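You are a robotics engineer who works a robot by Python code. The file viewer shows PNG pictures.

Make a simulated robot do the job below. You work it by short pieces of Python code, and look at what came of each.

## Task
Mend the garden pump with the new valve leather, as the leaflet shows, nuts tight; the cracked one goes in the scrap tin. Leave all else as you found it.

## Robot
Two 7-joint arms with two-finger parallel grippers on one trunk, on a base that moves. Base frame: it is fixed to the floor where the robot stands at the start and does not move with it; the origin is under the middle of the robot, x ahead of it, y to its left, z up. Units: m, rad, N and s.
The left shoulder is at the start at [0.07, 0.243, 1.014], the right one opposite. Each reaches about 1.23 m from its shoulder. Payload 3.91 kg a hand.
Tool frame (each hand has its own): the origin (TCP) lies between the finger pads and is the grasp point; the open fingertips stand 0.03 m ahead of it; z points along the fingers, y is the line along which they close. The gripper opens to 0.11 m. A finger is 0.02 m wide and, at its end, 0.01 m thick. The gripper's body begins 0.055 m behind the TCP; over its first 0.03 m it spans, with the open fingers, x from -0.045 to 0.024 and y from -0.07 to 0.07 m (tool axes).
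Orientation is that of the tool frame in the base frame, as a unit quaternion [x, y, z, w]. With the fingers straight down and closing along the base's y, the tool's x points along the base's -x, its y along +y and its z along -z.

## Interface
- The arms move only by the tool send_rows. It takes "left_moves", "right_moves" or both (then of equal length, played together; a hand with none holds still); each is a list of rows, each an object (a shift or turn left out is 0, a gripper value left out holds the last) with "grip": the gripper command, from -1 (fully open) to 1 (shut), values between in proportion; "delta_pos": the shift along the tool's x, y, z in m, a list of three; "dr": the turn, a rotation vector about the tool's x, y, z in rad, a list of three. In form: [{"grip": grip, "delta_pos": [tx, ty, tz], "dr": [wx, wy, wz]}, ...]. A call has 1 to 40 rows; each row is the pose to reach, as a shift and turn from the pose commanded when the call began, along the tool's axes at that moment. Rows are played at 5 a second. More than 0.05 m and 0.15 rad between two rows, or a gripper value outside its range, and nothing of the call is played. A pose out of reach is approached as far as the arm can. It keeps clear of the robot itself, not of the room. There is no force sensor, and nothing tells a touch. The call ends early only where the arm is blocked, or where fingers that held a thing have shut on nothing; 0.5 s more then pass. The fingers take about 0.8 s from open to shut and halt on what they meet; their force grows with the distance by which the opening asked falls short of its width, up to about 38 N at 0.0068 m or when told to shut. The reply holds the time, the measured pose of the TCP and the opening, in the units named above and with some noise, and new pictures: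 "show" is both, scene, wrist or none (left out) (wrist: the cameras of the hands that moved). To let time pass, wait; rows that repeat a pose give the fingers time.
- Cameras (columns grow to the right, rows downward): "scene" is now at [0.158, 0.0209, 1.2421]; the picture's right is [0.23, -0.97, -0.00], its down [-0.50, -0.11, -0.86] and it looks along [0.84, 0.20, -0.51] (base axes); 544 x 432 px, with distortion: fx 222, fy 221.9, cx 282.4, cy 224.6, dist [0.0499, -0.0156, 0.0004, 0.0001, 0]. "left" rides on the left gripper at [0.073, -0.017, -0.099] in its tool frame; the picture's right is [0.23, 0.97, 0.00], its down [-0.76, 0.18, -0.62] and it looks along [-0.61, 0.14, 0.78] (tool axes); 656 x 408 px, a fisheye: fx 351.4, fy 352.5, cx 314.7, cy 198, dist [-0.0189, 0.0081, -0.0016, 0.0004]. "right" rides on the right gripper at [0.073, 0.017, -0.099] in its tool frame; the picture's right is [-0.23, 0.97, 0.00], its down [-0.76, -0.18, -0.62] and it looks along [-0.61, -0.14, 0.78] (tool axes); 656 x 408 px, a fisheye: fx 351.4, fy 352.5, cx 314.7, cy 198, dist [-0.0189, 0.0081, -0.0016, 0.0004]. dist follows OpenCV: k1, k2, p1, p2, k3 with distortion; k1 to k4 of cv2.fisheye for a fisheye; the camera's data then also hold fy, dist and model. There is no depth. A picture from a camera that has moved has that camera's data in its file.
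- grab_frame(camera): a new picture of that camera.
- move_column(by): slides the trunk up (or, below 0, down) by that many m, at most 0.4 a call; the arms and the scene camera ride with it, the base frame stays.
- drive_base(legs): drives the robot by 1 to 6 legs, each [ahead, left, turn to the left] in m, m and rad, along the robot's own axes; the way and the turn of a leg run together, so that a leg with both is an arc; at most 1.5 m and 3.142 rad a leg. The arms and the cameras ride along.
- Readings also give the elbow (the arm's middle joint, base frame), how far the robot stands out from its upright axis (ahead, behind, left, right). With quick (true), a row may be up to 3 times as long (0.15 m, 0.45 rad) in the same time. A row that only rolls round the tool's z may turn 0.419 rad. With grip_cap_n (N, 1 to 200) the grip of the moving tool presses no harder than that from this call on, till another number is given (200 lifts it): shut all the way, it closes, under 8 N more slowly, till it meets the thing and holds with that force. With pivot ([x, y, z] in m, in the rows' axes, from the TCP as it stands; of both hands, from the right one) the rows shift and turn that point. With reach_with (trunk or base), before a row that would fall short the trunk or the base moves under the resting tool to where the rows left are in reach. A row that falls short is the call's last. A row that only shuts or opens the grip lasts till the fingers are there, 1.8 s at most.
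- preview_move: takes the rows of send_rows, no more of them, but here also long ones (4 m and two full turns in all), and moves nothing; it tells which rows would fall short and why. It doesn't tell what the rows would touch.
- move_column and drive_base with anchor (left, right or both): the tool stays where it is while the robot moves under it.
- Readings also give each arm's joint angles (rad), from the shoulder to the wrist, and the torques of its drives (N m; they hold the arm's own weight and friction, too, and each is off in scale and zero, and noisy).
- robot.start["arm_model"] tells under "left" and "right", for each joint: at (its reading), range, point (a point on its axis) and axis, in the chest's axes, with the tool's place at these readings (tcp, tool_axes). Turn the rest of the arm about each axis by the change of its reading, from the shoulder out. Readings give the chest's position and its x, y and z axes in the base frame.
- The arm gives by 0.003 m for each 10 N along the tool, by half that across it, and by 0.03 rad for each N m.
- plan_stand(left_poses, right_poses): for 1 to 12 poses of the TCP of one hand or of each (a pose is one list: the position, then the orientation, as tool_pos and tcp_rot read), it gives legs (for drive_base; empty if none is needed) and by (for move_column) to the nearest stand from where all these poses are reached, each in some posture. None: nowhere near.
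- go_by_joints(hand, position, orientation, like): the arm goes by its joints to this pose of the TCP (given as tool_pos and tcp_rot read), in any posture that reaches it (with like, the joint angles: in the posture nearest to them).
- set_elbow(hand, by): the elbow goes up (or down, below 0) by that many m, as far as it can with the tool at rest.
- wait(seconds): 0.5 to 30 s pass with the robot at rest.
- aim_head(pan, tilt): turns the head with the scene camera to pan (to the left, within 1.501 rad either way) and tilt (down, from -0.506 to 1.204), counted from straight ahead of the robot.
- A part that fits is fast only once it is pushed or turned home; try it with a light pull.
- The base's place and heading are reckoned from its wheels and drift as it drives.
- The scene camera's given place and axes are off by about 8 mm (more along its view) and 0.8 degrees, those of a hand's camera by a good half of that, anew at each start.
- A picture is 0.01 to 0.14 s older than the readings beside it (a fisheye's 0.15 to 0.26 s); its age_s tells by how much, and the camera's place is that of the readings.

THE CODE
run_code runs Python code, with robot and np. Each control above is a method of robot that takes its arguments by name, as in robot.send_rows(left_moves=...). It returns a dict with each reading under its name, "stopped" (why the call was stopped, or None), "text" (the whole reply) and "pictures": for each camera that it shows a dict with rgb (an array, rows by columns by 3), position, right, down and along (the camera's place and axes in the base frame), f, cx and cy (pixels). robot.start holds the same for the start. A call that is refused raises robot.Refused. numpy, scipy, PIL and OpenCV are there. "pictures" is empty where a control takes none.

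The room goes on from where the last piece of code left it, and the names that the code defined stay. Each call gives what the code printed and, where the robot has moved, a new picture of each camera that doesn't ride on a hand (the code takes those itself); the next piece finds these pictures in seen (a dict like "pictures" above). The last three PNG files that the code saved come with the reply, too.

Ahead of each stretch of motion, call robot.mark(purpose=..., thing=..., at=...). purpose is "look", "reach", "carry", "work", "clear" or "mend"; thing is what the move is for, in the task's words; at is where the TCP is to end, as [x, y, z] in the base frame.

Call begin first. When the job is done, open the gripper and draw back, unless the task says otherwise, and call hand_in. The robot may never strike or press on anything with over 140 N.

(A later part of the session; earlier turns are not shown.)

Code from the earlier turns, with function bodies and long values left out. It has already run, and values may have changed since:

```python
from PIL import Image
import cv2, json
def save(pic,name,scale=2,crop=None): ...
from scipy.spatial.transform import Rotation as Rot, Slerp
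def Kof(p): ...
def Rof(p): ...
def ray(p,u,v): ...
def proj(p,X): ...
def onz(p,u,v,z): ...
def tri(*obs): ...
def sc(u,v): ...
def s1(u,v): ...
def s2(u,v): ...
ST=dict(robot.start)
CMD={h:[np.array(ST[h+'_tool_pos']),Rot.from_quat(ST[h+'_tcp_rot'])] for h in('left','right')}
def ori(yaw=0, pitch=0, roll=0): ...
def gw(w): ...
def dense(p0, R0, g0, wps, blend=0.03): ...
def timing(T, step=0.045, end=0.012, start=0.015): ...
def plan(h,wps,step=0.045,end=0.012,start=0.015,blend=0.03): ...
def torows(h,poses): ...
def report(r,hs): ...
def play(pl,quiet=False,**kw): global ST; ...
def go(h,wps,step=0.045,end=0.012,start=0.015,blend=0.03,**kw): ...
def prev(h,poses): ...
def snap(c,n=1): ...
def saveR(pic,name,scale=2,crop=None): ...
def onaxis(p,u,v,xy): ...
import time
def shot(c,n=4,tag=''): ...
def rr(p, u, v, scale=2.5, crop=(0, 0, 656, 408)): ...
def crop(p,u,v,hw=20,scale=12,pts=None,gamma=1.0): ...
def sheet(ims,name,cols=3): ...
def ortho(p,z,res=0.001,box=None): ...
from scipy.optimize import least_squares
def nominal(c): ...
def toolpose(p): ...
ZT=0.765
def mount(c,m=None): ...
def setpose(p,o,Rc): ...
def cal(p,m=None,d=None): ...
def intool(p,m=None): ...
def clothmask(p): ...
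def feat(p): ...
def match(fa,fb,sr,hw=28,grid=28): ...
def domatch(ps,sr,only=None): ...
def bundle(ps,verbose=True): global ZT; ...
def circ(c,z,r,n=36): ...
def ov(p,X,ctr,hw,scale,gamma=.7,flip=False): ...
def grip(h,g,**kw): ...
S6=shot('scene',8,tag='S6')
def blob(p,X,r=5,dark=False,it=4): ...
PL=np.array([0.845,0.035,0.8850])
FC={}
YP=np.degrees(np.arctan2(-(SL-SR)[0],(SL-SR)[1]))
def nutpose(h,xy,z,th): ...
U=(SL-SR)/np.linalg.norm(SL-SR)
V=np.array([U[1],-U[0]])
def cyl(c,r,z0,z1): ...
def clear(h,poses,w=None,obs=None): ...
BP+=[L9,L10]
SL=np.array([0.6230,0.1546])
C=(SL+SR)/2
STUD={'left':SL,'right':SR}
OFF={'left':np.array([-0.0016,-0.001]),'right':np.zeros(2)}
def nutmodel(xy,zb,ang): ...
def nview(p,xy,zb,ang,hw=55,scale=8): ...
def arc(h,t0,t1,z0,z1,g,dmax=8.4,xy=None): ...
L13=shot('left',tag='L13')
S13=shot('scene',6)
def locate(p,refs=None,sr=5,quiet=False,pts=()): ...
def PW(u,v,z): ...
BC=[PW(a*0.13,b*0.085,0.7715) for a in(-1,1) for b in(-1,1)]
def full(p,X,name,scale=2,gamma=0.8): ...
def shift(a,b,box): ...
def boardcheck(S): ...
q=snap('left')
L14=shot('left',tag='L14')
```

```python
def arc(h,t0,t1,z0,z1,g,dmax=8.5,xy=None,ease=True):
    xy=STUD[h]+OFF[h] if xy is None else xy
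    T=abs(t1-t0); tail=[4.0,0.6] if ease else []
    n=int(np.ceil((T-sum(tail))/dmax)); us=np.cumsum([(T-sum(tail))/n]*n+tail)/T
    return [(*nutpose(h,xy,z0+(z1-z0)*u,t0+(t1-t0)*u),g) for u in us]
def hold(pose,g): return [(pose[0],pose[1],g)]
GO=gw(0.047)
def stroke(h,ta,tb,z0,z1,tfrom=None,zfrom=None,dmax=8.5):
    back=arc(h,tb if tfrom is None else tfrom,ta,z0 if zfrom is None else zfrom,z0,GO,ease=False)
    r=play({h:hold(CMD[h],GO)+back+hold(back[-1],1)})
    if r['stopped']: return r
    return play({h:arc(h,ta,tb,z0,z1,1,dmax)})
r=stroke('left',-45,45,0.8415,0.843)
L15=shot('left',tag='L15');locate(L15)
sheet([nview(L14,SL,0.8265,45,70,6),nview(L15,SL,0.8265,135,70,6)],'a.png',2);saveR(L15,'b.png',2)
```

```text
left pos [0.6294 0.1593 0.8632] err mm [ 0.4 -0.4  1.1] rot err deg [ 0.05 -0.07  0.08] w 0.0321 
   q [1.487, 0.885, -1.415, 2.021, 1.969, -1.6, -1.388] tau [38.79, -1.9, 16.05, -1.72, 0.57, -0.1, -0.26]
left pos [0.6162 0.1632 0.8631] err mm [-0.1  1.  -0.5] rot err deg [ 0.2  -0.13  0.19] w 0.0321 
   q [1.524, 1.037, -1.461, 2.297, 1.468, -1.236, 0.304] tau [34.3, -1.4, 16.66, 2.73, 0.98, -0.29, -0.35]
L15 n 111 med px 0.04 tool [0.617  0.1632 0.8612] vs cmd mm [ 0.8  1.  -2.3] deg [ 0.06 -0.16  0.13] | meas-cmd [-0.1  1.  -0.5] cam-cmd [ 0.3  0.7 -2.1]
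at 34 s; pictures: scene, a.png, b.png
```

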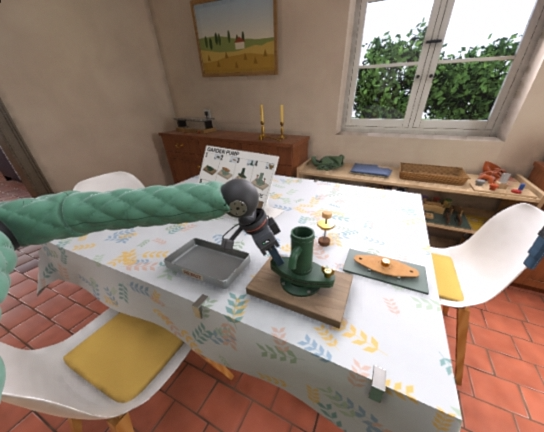

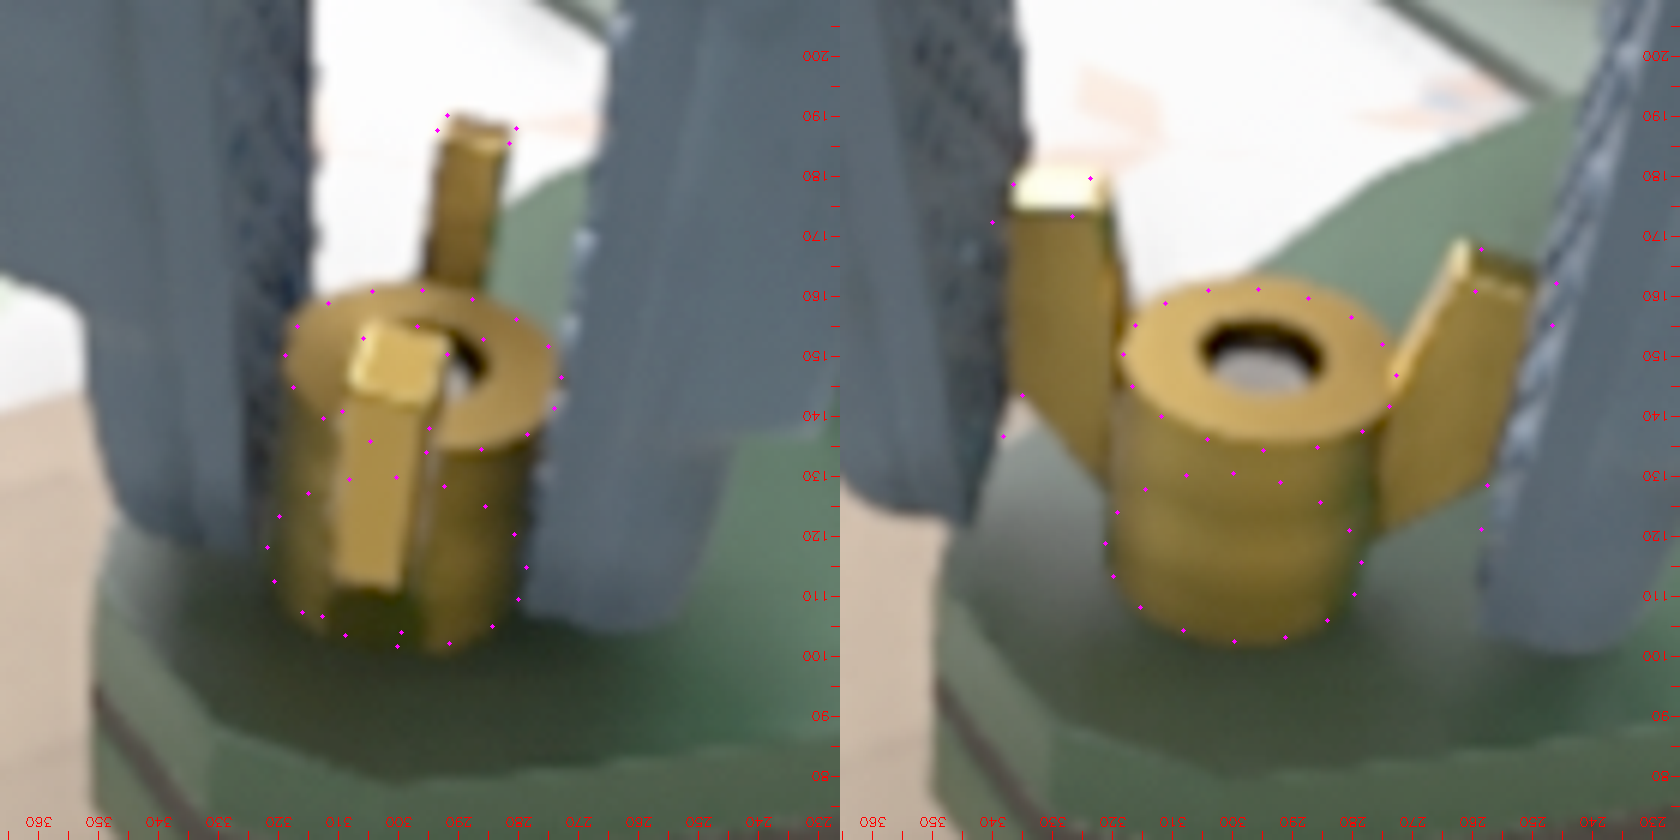

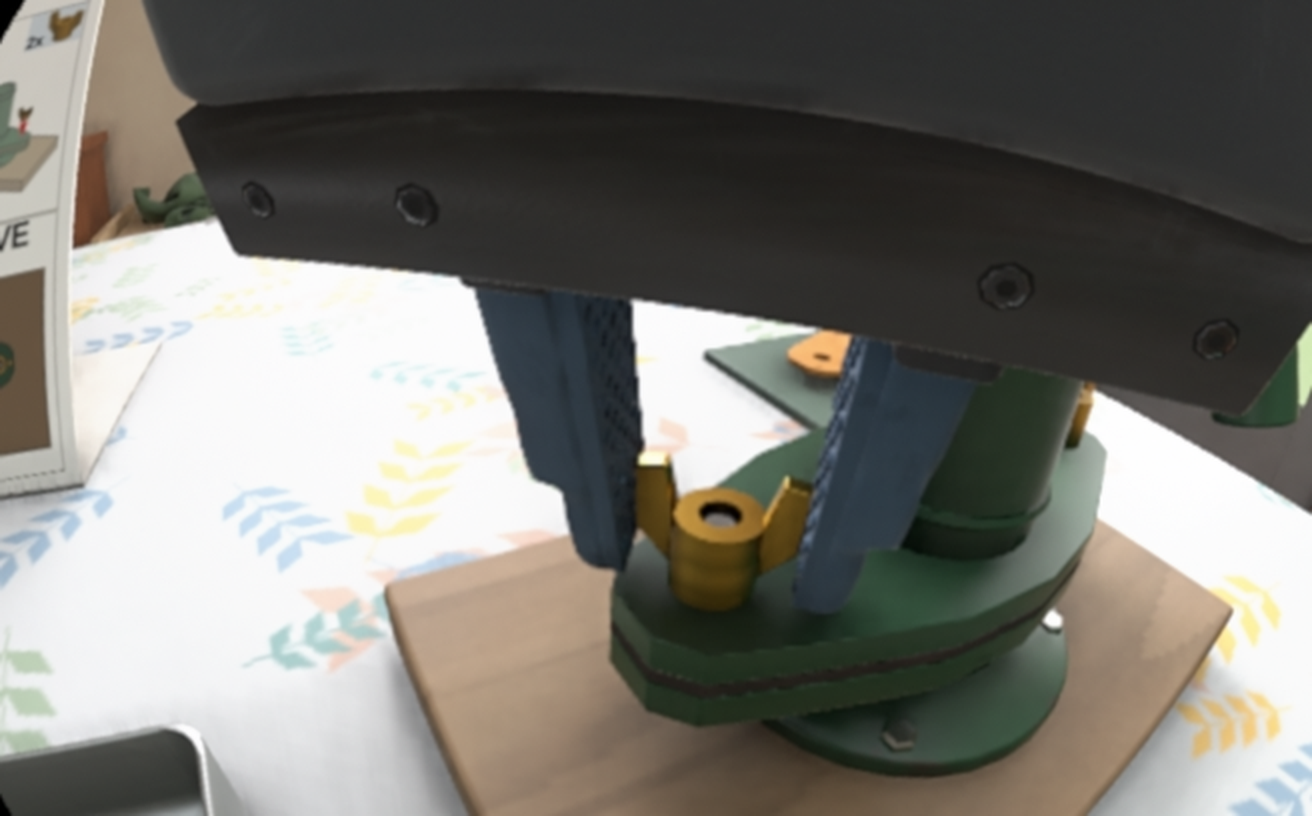

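```python
def nutmodel(xy,zb,ang):
    a=np.radians(YP+90+ang);d=np.array([np.cos(a),np.sin(a)]);n=np.array([-d[1],d[0]])
    W=[[*(xy+s*d*r+k*n*0.0024),zb+z] for s in(-1,1) for k in(-1,1) for r,z in((0.0112,0.026),(0.0165,0.026),(0.0165,0.011))]
    return np.vstack([circ(xy,zb+0.016,0.0088,16),circ(xy,zb-0.001,0.0088,16),W])
r=stroke('left',-45,45,0.842,0.8445)
L16=shot('left',tag='L16');locate(L16)
sheet([nview(L14,SL,0.8265,45,70,6),nview(L16,SL,0.8265,45,70,6)],'a.png',2)
```

```text
left pos [0.6281 0.1595 0.8641] err mm [-0.9 -0.2  1.5] rot err deg [ 0.02 -0.08 -0.03] w 0.0168 
   q [1.506, 0.887, -1.431, 2.025, 1.977, -1.592, -1.388] tau [41.16, -0.01, 16.5, 0.21, 0.69, -0.25, -0.41]
left pos [0.6169 0.1612 0.864 ] err mm [ 0.6 -1.  -1.1] rot err deg [-0.12 -0.21  0.27] w 0.0168 
   q [1.548, 1.038, -1.484, 2.299, 1.473, -1.222, 0.305] tau [38.3, -0.75, 18.33, 1.9, 0.85, -0.5, -0.29]
L16 n 106 med px 0.07 tool [0.6163 0.1612 0.8645] vs cmd mm [ 0.  -1.  -0.5] deg [ 0.   -0.09 -0.59] | meas-cmd [ 0.6 -1.  -1.1] cam-cmd [ 2.1 -0.5 -2.3]
at 41 s; pictures: scene, a.png
```

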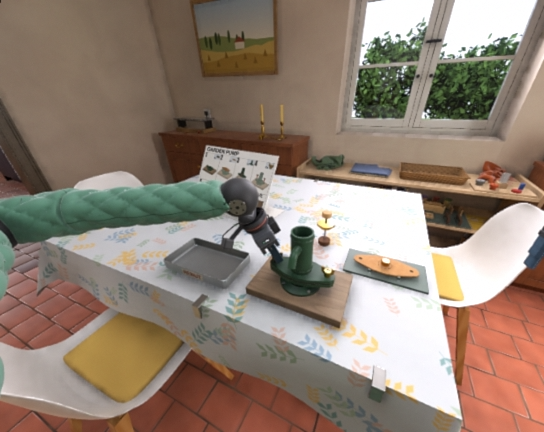

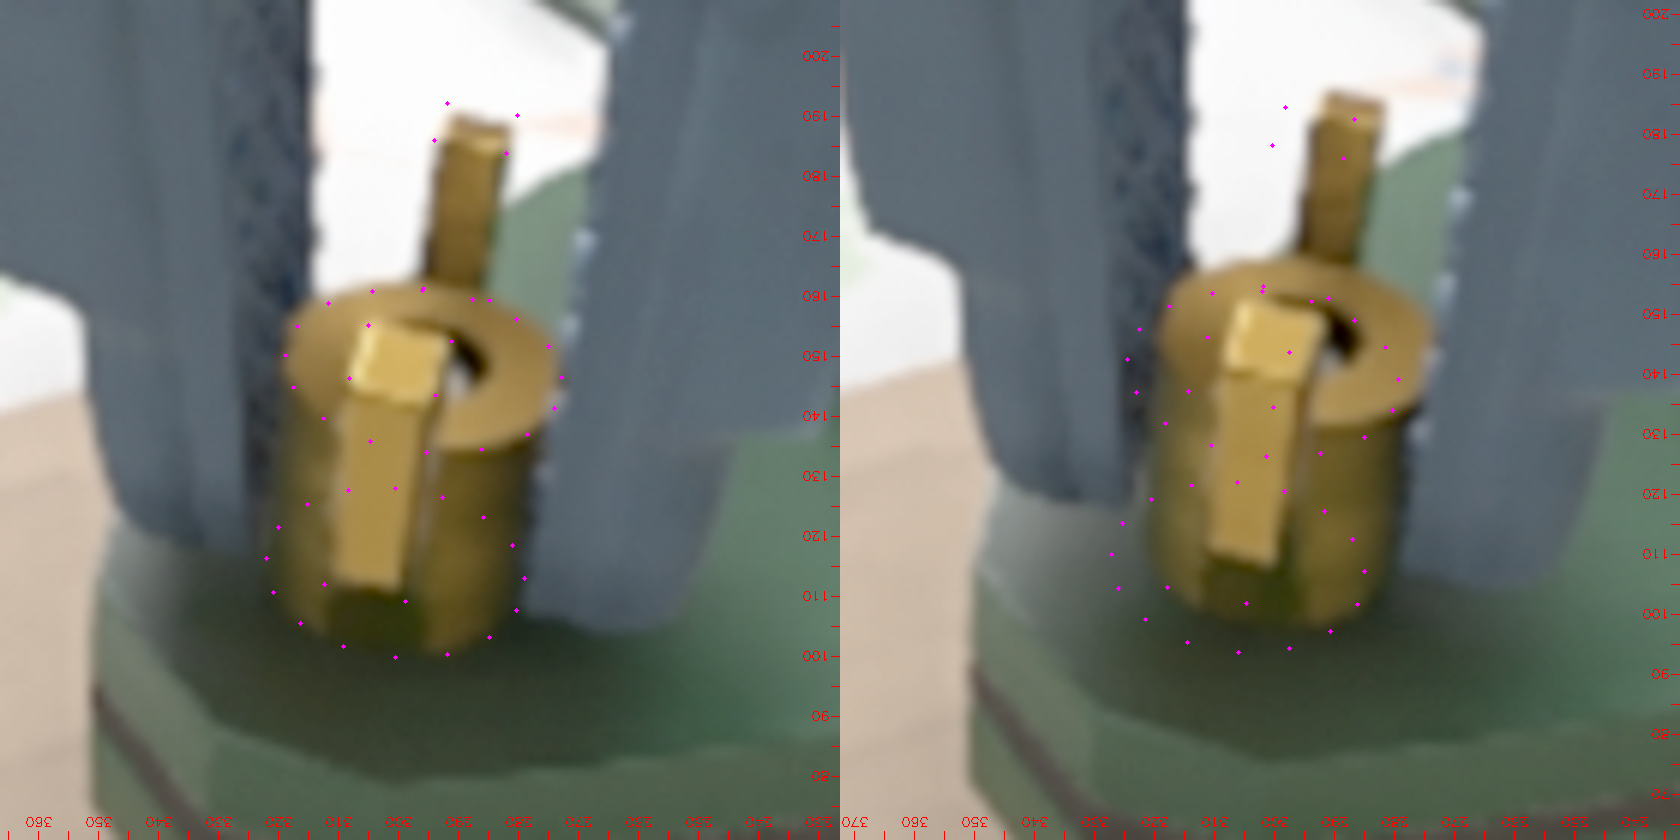

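```python
S16=shot('scene',6);boardcheck(S16)
X=np.vstack([BC,nutmodel(SL,0.8265,45),circ(C,0.826,0.029),circ(PL,ZT,0.021)])
full(L16,X,'a.png',2.5)
for n,b in dict(flange=(290,40,360,90),nut=(285,105,312,160),corner=(445,90,485,125),corner2=(25,85,65,120),leaf=(490,115,550,170),leaf2=(10,30,60,80),tin=(545,5,620,55),bolt=(190,25,222,52)).items(): print(n,shift(L14,L15,b) if n!='nut' else '',shift(L14,L16,b))
```

```text
board L [0.35 0.3 ] board R [0.04 0.44] clip [0.38 0.68] clip2 [0.2  0.55]
flange [-1.1  1.5] [-0.38 -2.71]
nut  [ 0.28 -3.21]
corner [-1.41  0.3 ] [ 1.32 -4.51]
corner2 [1.52 1.58] [5.3  2.36]
Traceback (most recent call last):
  File "code34", line 5, in <module>
    for n,b in dict(flange=(290,40,360,90),nut=(285,105,312,160),corner=(445,90,485,125),corner2=(25,85,65,120),leaf=(490,115,550,170),leaf2=(10,30,60,80),tin=(545,5,620,55),bolt=(190,25,222,52)).items(): print(n,shift(L14,L15,b) if n!='nut' else '',shift(L14,L16,b))
                                                                                                                                                                                                                                                          ~~~~~^^^^^^^^^^^
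  File "code29", line 34, in shift
    cc,W=cv2.findTransformECC(g(a),g(b),np.eye(2,3,dtype=np.float32),cv2.MOTION_TRANSLATION,(3,50,1e-5),None,1);return np.round(W[:,2],2)
         ~~~~~~~~~~~~~~~~~~~~^^^^^^^^^^^^^^^^^^^^^^^^^^^^^^^^^^^^^^^^^^^^^^^^^^^^^^^^^^^^^^^^^^^^^^^^^^^^^^^^^^
cv2.error: OpenCV(4.12.0) /io/opencv/modules/video/src/ecc.cpp:589: error: (-7:Iterations do not converge) The algorithm stopped before its convergence. The correlation is going to be minimized. Images may be uncorrelated or non-overlapped in function 'findTransformECC'
at 41 s; pictures: a.png
```

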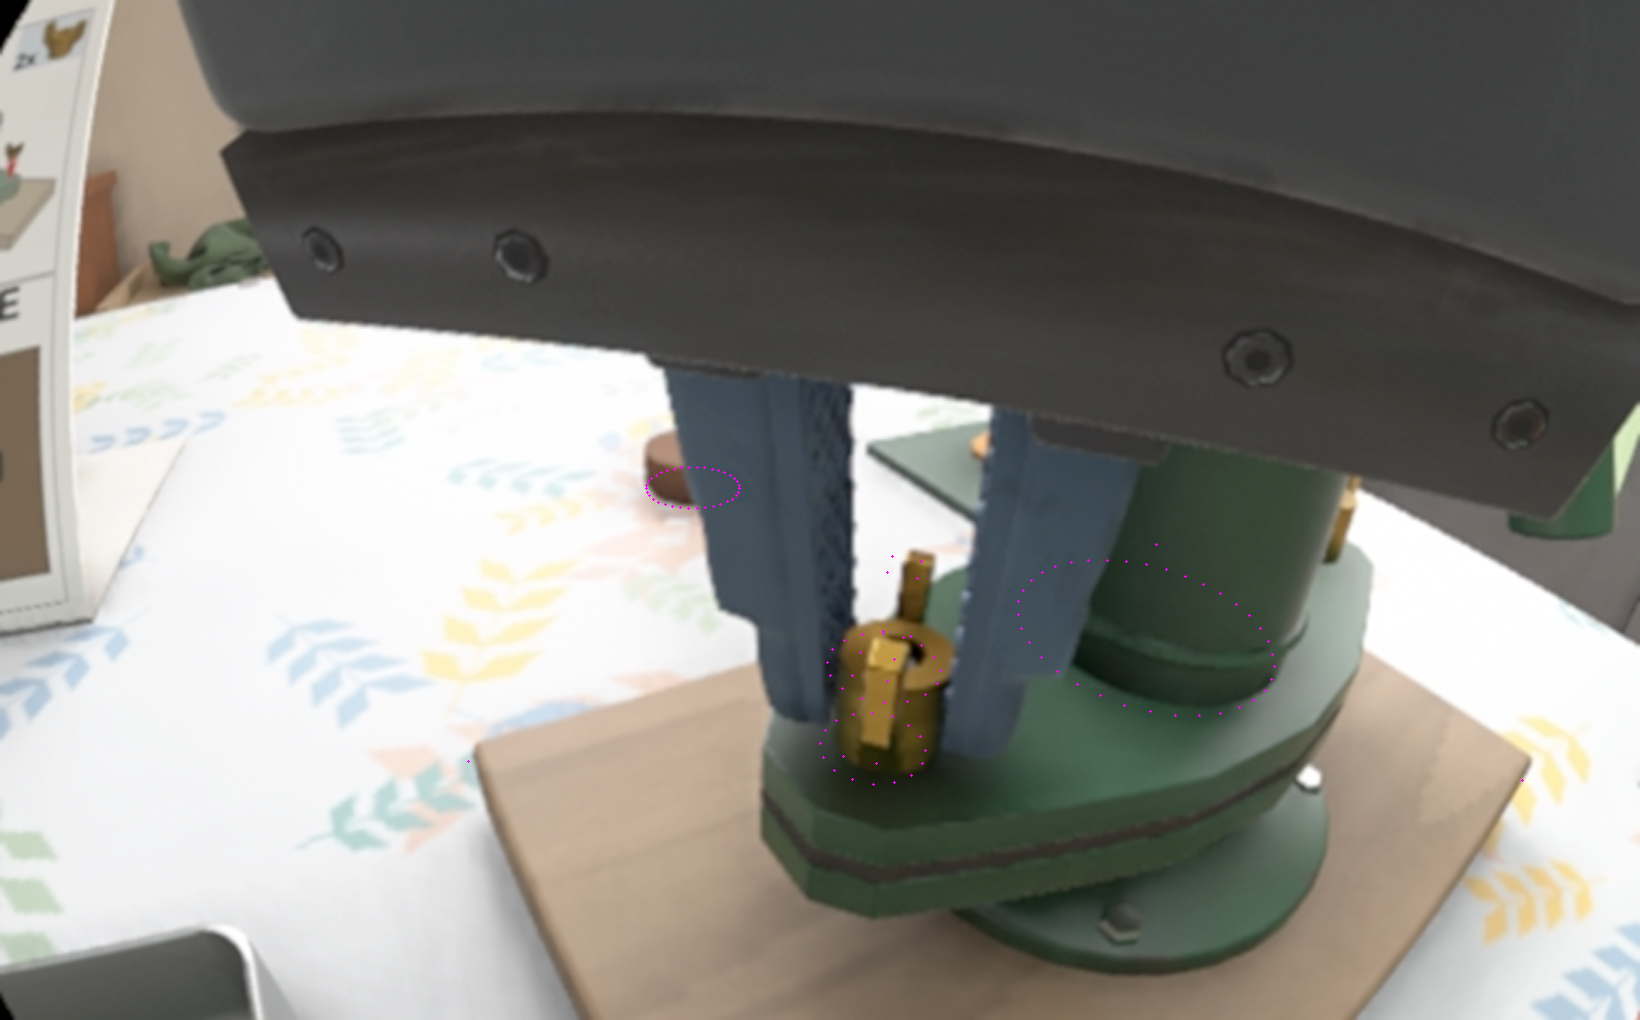

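```python
r=stroke('left',-45,45,0.8415,0.843)
L17=shot('left',tag='L17');locate(L17)
sheet([crop(p,297,125,45,9,gamma=.7)[::-1,::-1] for p in (L15,L17)]+[nview(L15,SL,0.8265,135,45,9),nview(L17,SL,0.8265,135,45,9)],'a.png',2)
```

```text
left pos [0.6298 0.1609 0.8639] err mm [0.8 1.2 1.8] rot err deg [ 0.31 -0.25 -0.09] w 0.0323 
   q [1.487, 0.885, -1.417, 2.025, 1.965, -1.599, -1.388] tau [38.35, 0.8, 16.22, 0.98, 0.69, -0.28, -0.55]
left pos [0.6173 0.1615 0.864 ] err mm [ 1.  -0.7  0.4] rot err deg [ 0.29 -0.15  0.36] w 0.0323 
   q [1.564, 1.037, -1.497, 2.297, 1.477, -1.222, 0.309] tau [33.56, -1.4, 16.79, 0.78, 1.05, -0.01, -0.6]
L17 n 75 med px 0.07 tool [0.6164 0.1597 0.8633] vs cmd mm [ 0.1 -2.4 -0.2] deg [ 0.41 -0.11 -0.33] | meas-cmd [ 1.  -0.7  0.4] cam-cmd [ 1.  -0.5 -1.8]
at 48 s; pictures: scene, a.png
```

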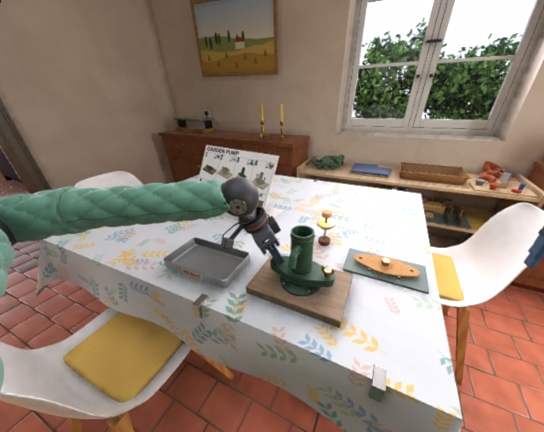

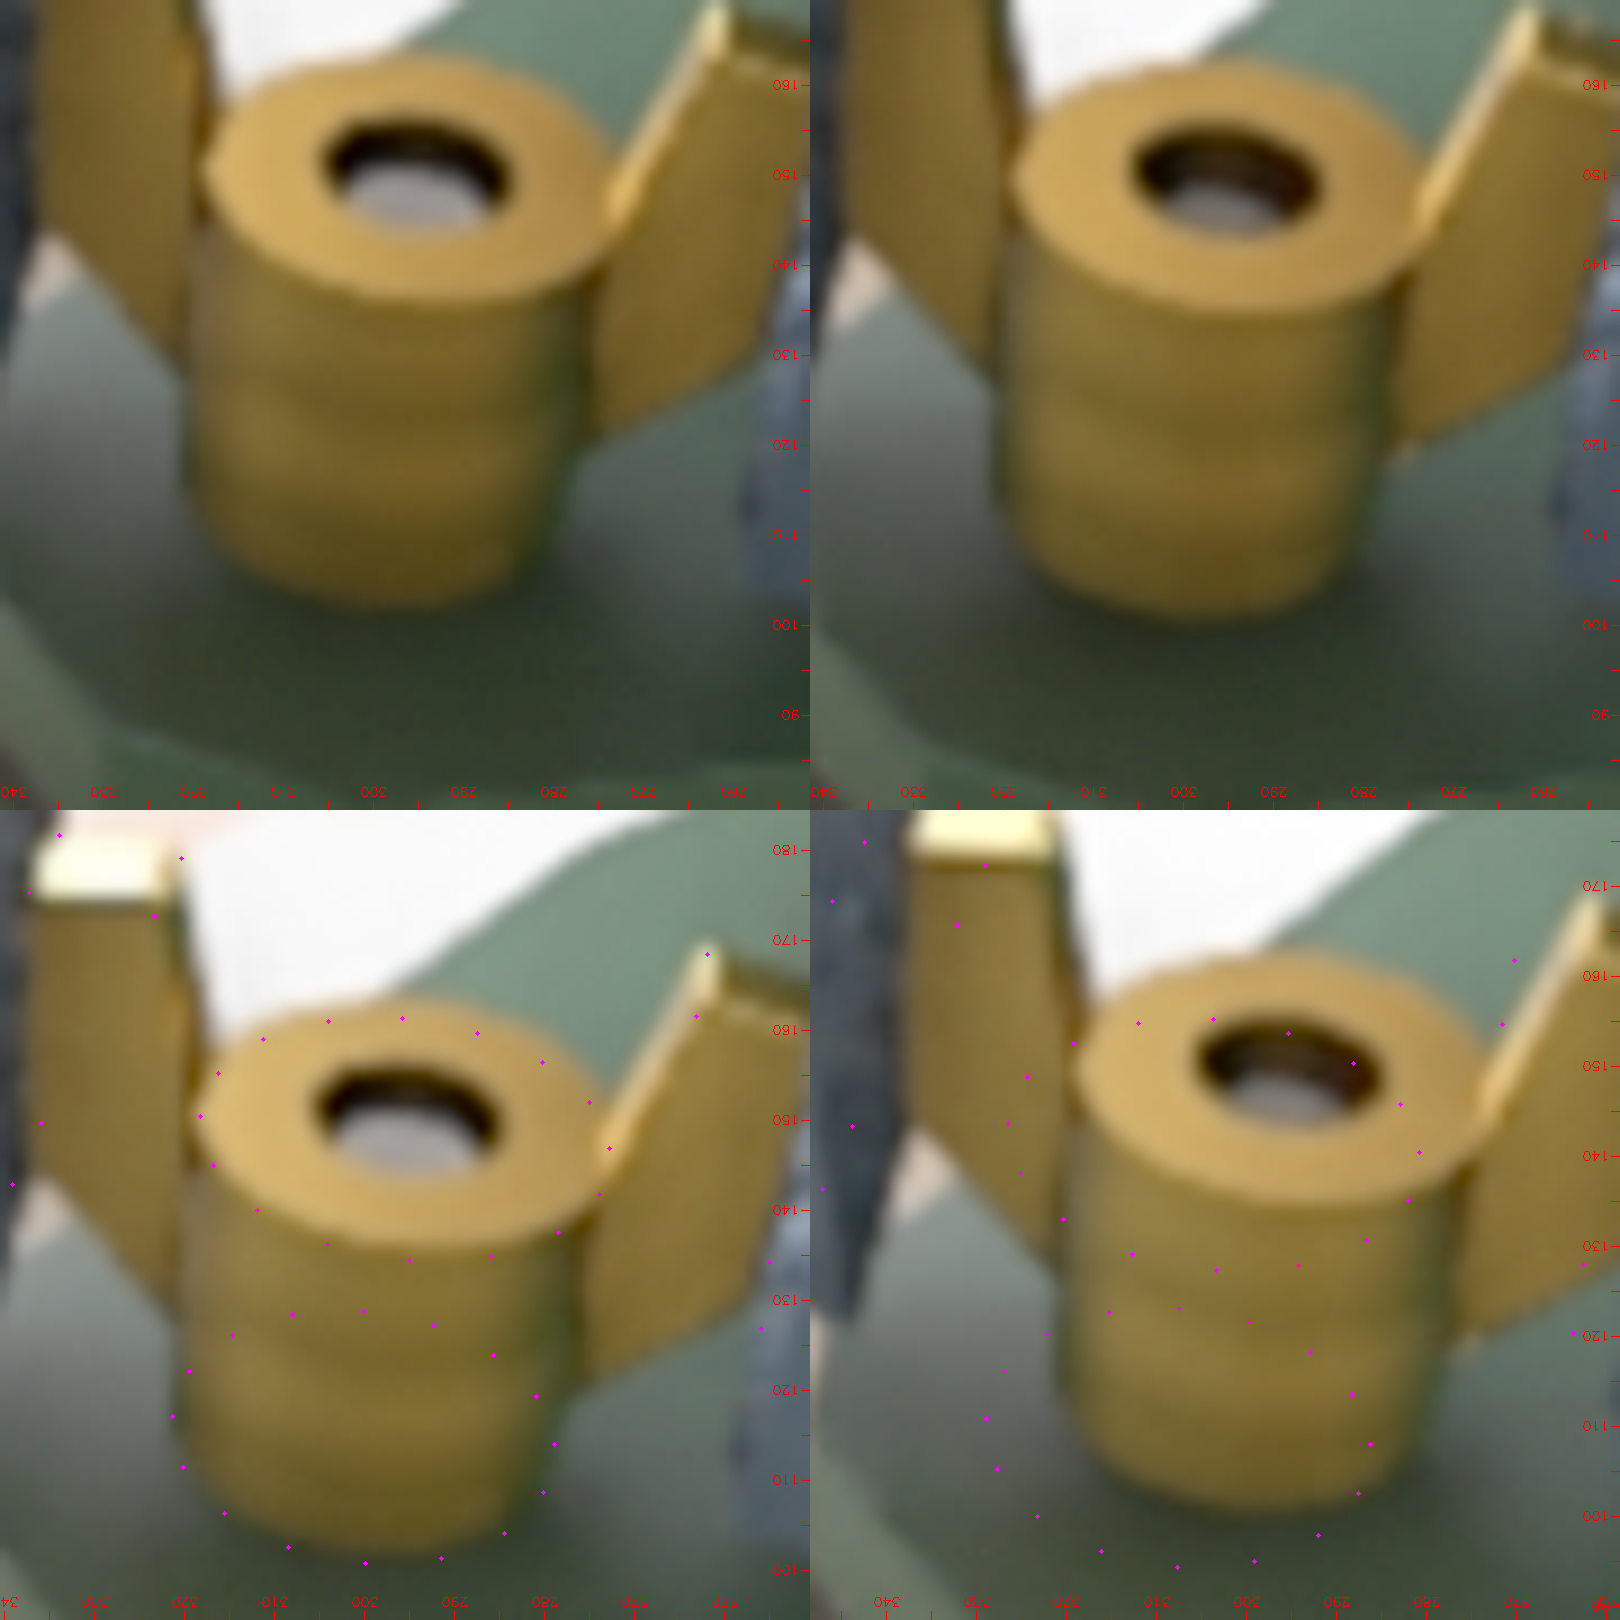

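```python
r=play({'left':hold(nutpose('left',SL+OFF['left'],0.8455,45),1)})
L18=shot('left',tag='L18');locate(L18)
sheet([crop(p,297,125,60,7,gamma=.7)[::-1,::-1] for p in (L17,L18)],'a.png',2);print(ST['robot x, y, heading'])
```

```text
left pos [0.6173 0.1615 0.864 ] err mm [ 1.  -0.7 -2.1] rot err deg [ 0.29 -0.15  0.36] w 0.0323 
   q [1.564, 1.037, -1.497, 2.299, 1.477, -1.222, 0.309] tau [38.23, -1.78, 20.31, 2.2, 0.72, 0.06, -0.27]
L18 n 104 med px 0.04 tool [0.6173 0.1628 0.8619] vs cmd mm [ 1.   0.6 -4.2] deg [ 0.21 -0.21  0.25] | meas-cmd [ 1.  -0.7 -2.1] cam-cmd [ 1.1 -0.5 -4.3]
[0.0039, -0.0025, -0.002]
at 48 s; pictures: scene, a.png
```

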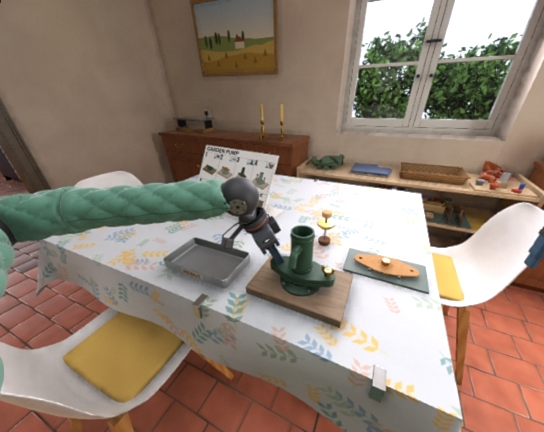

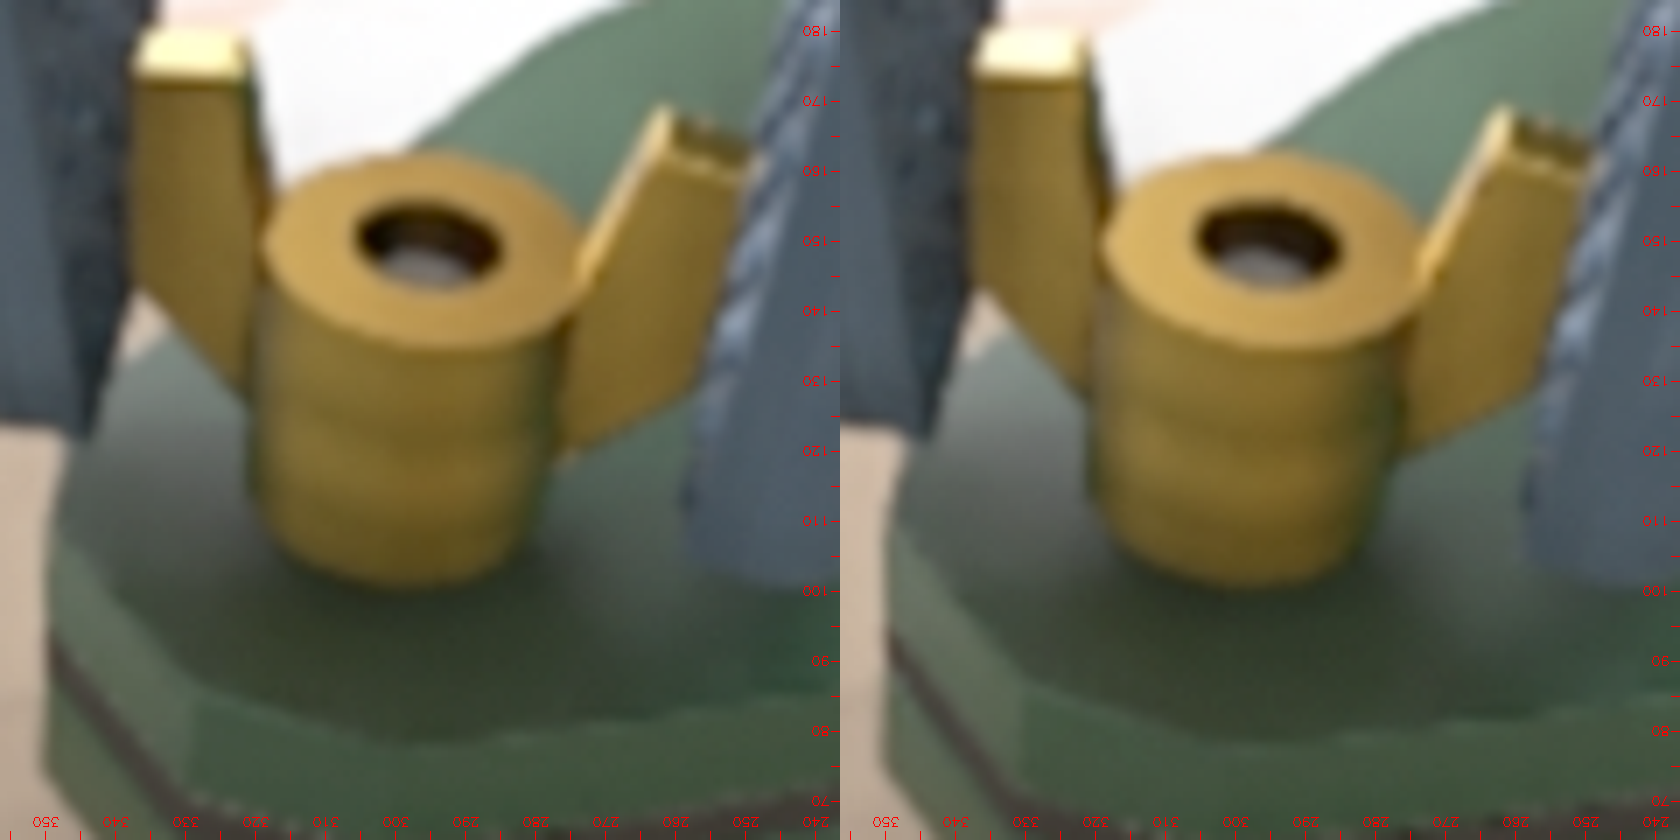

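```python
import inspect
def stroke(h,ta,tb,z0,z1,tfrom=None,zfrom=None,dmax=8.5,pull=0):
    back=arc(h,tb if tfrom is None else tfrom,ta,z0 if zfrom is None else zfrom,z0,GO,ease=False)
    first=nutpose(h,STUD[h]+OFF[h],z0 if zfrom is None else zfrom,tb if tfrom is None else tfrom)
    r0=play({h:hold(first,GO)+back+hold(back[-1],1)},quiet=True)
    if r0['stopped']: return r0,0
    a=arc(h,ta,tb,z0,z1,1,dmax)
    for k,f in((-3,.3),(-2,.8),(-1,1)): a[k]=(a[k][0]+[0,0,pull*f],a[k][1],1)
    r=play({h:a},quiet=True)
    rise=r[h+'_tool_pos'][2]-r0[h+'_tool_pos'][2]
    print('w',r0[h+'_width'],r[h+'_width'],'rise mm %.1f'%(rise*1e3),'err',np.round((r[h+'_tool_pos']-CMD[h][0])*1e3,1),'rot',np.round(np.degrees((Rot.from_quat(r[h+'_tcp_rot'])*CMD[h][1].inv()).as_rotvec()),2),'tau',r[h+'_joint torques'])
    return r,rise
TURN={'left':315};LS=[]
for k in range(2):
    z0=0.8405+TURN['left']/360*0.0016
    r,rise=stroke('left',-45,45,z0,z0+0.0005,pull=0.003);TURN['left']+=90
    p=shot('left',tag='Lu%d'%TURN['left']);LS.append(p)
    if r['stopped'] or rise>0.0018: break
print(TURN)
sheet([crop(p,297,125,60,7,gamma=.7)[::-1,::-1] for p in LS],'a.png',2)
```

```text
w 0.0167 0.0167 rise mm 0.5 err [ 1.8 -1.  -2.6] rot [ 0.33 -0.04  0.45] tau [36.25, -1.68, 20.63, 1.2, 0.7, 0.77, -0.19]
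w 0.0326 0.0326 rise mm 0.9 err [ 1.2 -0.2 -1.8] rot [-0.12 -0.21  0.27] tau [34.97, 0.79, 18.39, 0.42, 0.88, -0.46, -0.38]
{'left': 495}
at 61 s; pictures: scene, a.png
```

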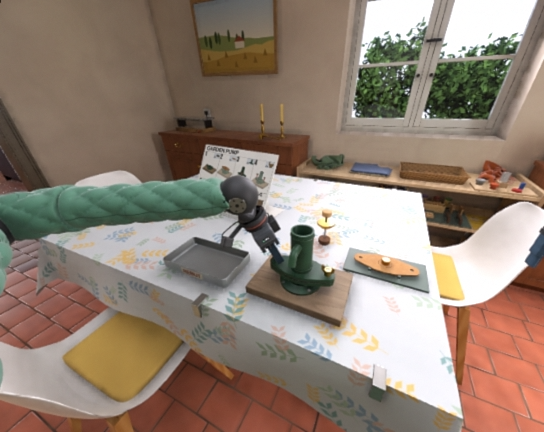

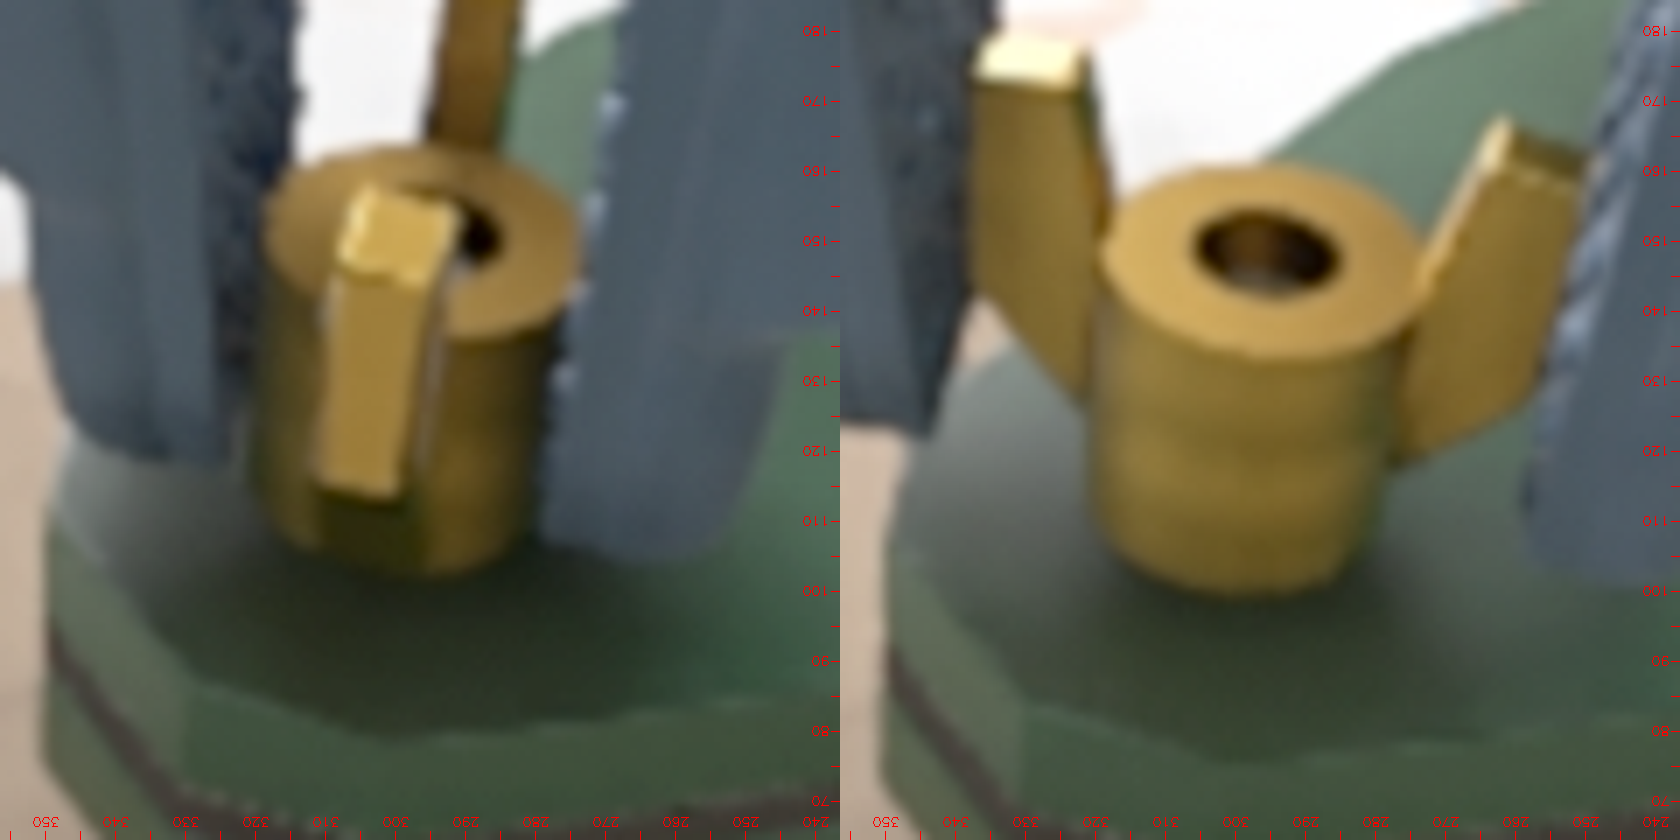

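```python
LS=[]
for k in range(4):
    z0=0.8405+TURN['left']/360*0.0015
    r,rise=stroke('left',-45,45,z0,z0+0.0005,pull=0.003);TURN['left']+=90
    p=shot('left',tag='Lu%d'%TURN['left']);LS.append(p)
    if r['stopped'] or rise>0.0018: break
print(TURN)
sheet([crop(p,297,125,60,7,gamma=.7)[::-1,::-1] for p in LS],'a.png',2)
```

```text
w 0.0166 0.0159 rise mm 0.4 err [ 0.5  0.7 -1.8] rot [ 0.02 -0.13  0.43] tau [34.24, -1.6, 17.52, 2.79, 1.11, 0.01, -0.45]
w 0.0317 0.0159 rise mm 1.0 err [ 1.   0.3 -0.7] rot [ 0.14 -0.19  0.35] tau [35.9, -0.06, 16.51, 0.86, 0.84, -0.68, -0.72]
w 0.0314 0.0159 rise mm -1.4 err [ 0.3 -1.3 -2.5] rot [-0.05 -0.12  0.16] tau [35.62, -1.86, 17.19, 0.48, 1.22, -0.22, -0.63]
w 0.0314 0.016 rise mm 0.8 err [ 0.9 -0.3 -1.5] rot [-0.02 -0.26  0.29] tau [35.3, -0.67, 15.54, -0.01, 0.77, -1.0, -0.28]
{'left': 855}
at 88 s; pictures: scene, a.png
```

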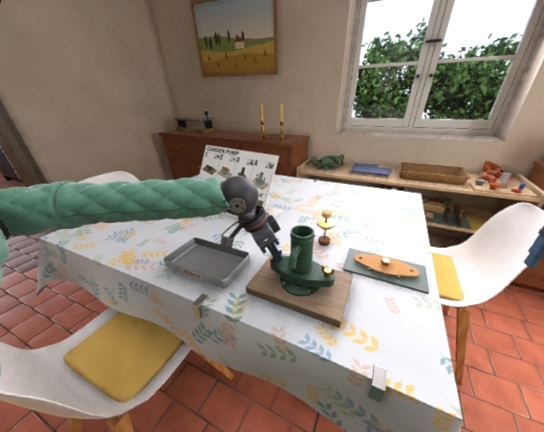

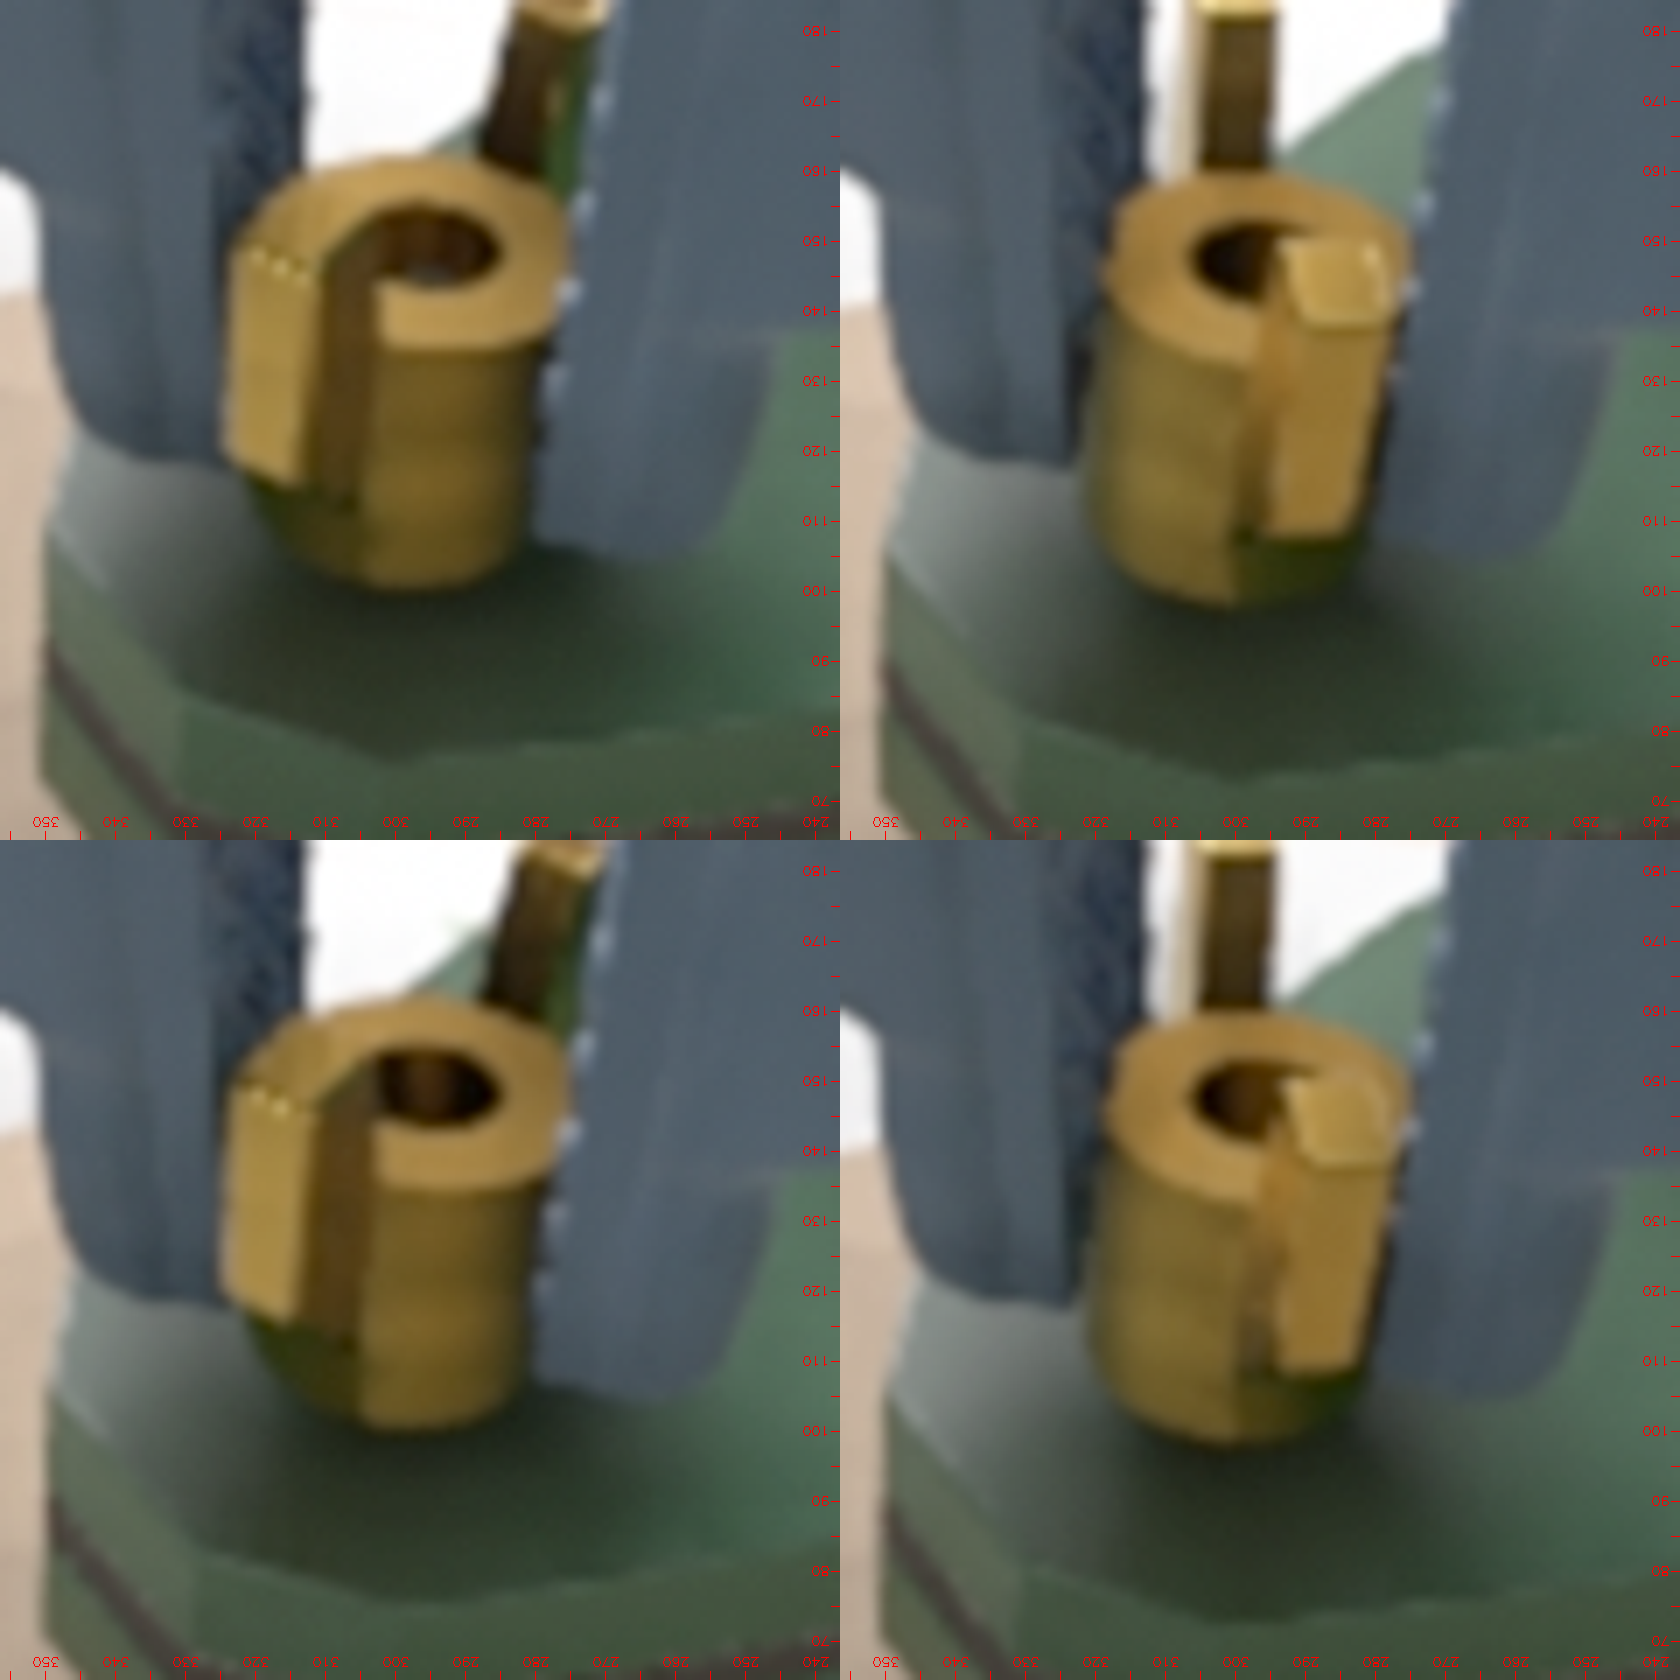

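```python
r=play({'left':[(CMD['left'][0]+[0,0,d],CMD['left'][1],1) for d in(0.002,0.003)]})
L19=shot('left',tag='L19');locate(L19)
sheet([crop(p,297,125,60,7,gamma=.6)[::-1,::-1] for p in (LS[-1],L19)],'a.png',2)
```

```text
left pos [0.6172 0.1619 0.8662] err mm [ 0.9 -0.3 -4.5] rot err deg [ 0.03 -0.16  0.28] w 0.016 
   q [1.627, 1.04, -1.56, 2.299, 1.494, -1.192, 0.312] tau [39.24, -0.66, 20.77, -1.3, 0.98, -0.12, -0.26]
L19 n 124 med px 0.05 tool [0.6173 0.1629 0.8648] vs cmd mm [ 1.   0.7 -5.9] deg [ 0.01 -0.19  0.23] | meas-cmd [ 0.9 -0.3 -4.5] cam-cmd [-0.1 -2.3 -5.9]
at 88 s; pictures: scene, a.png
```

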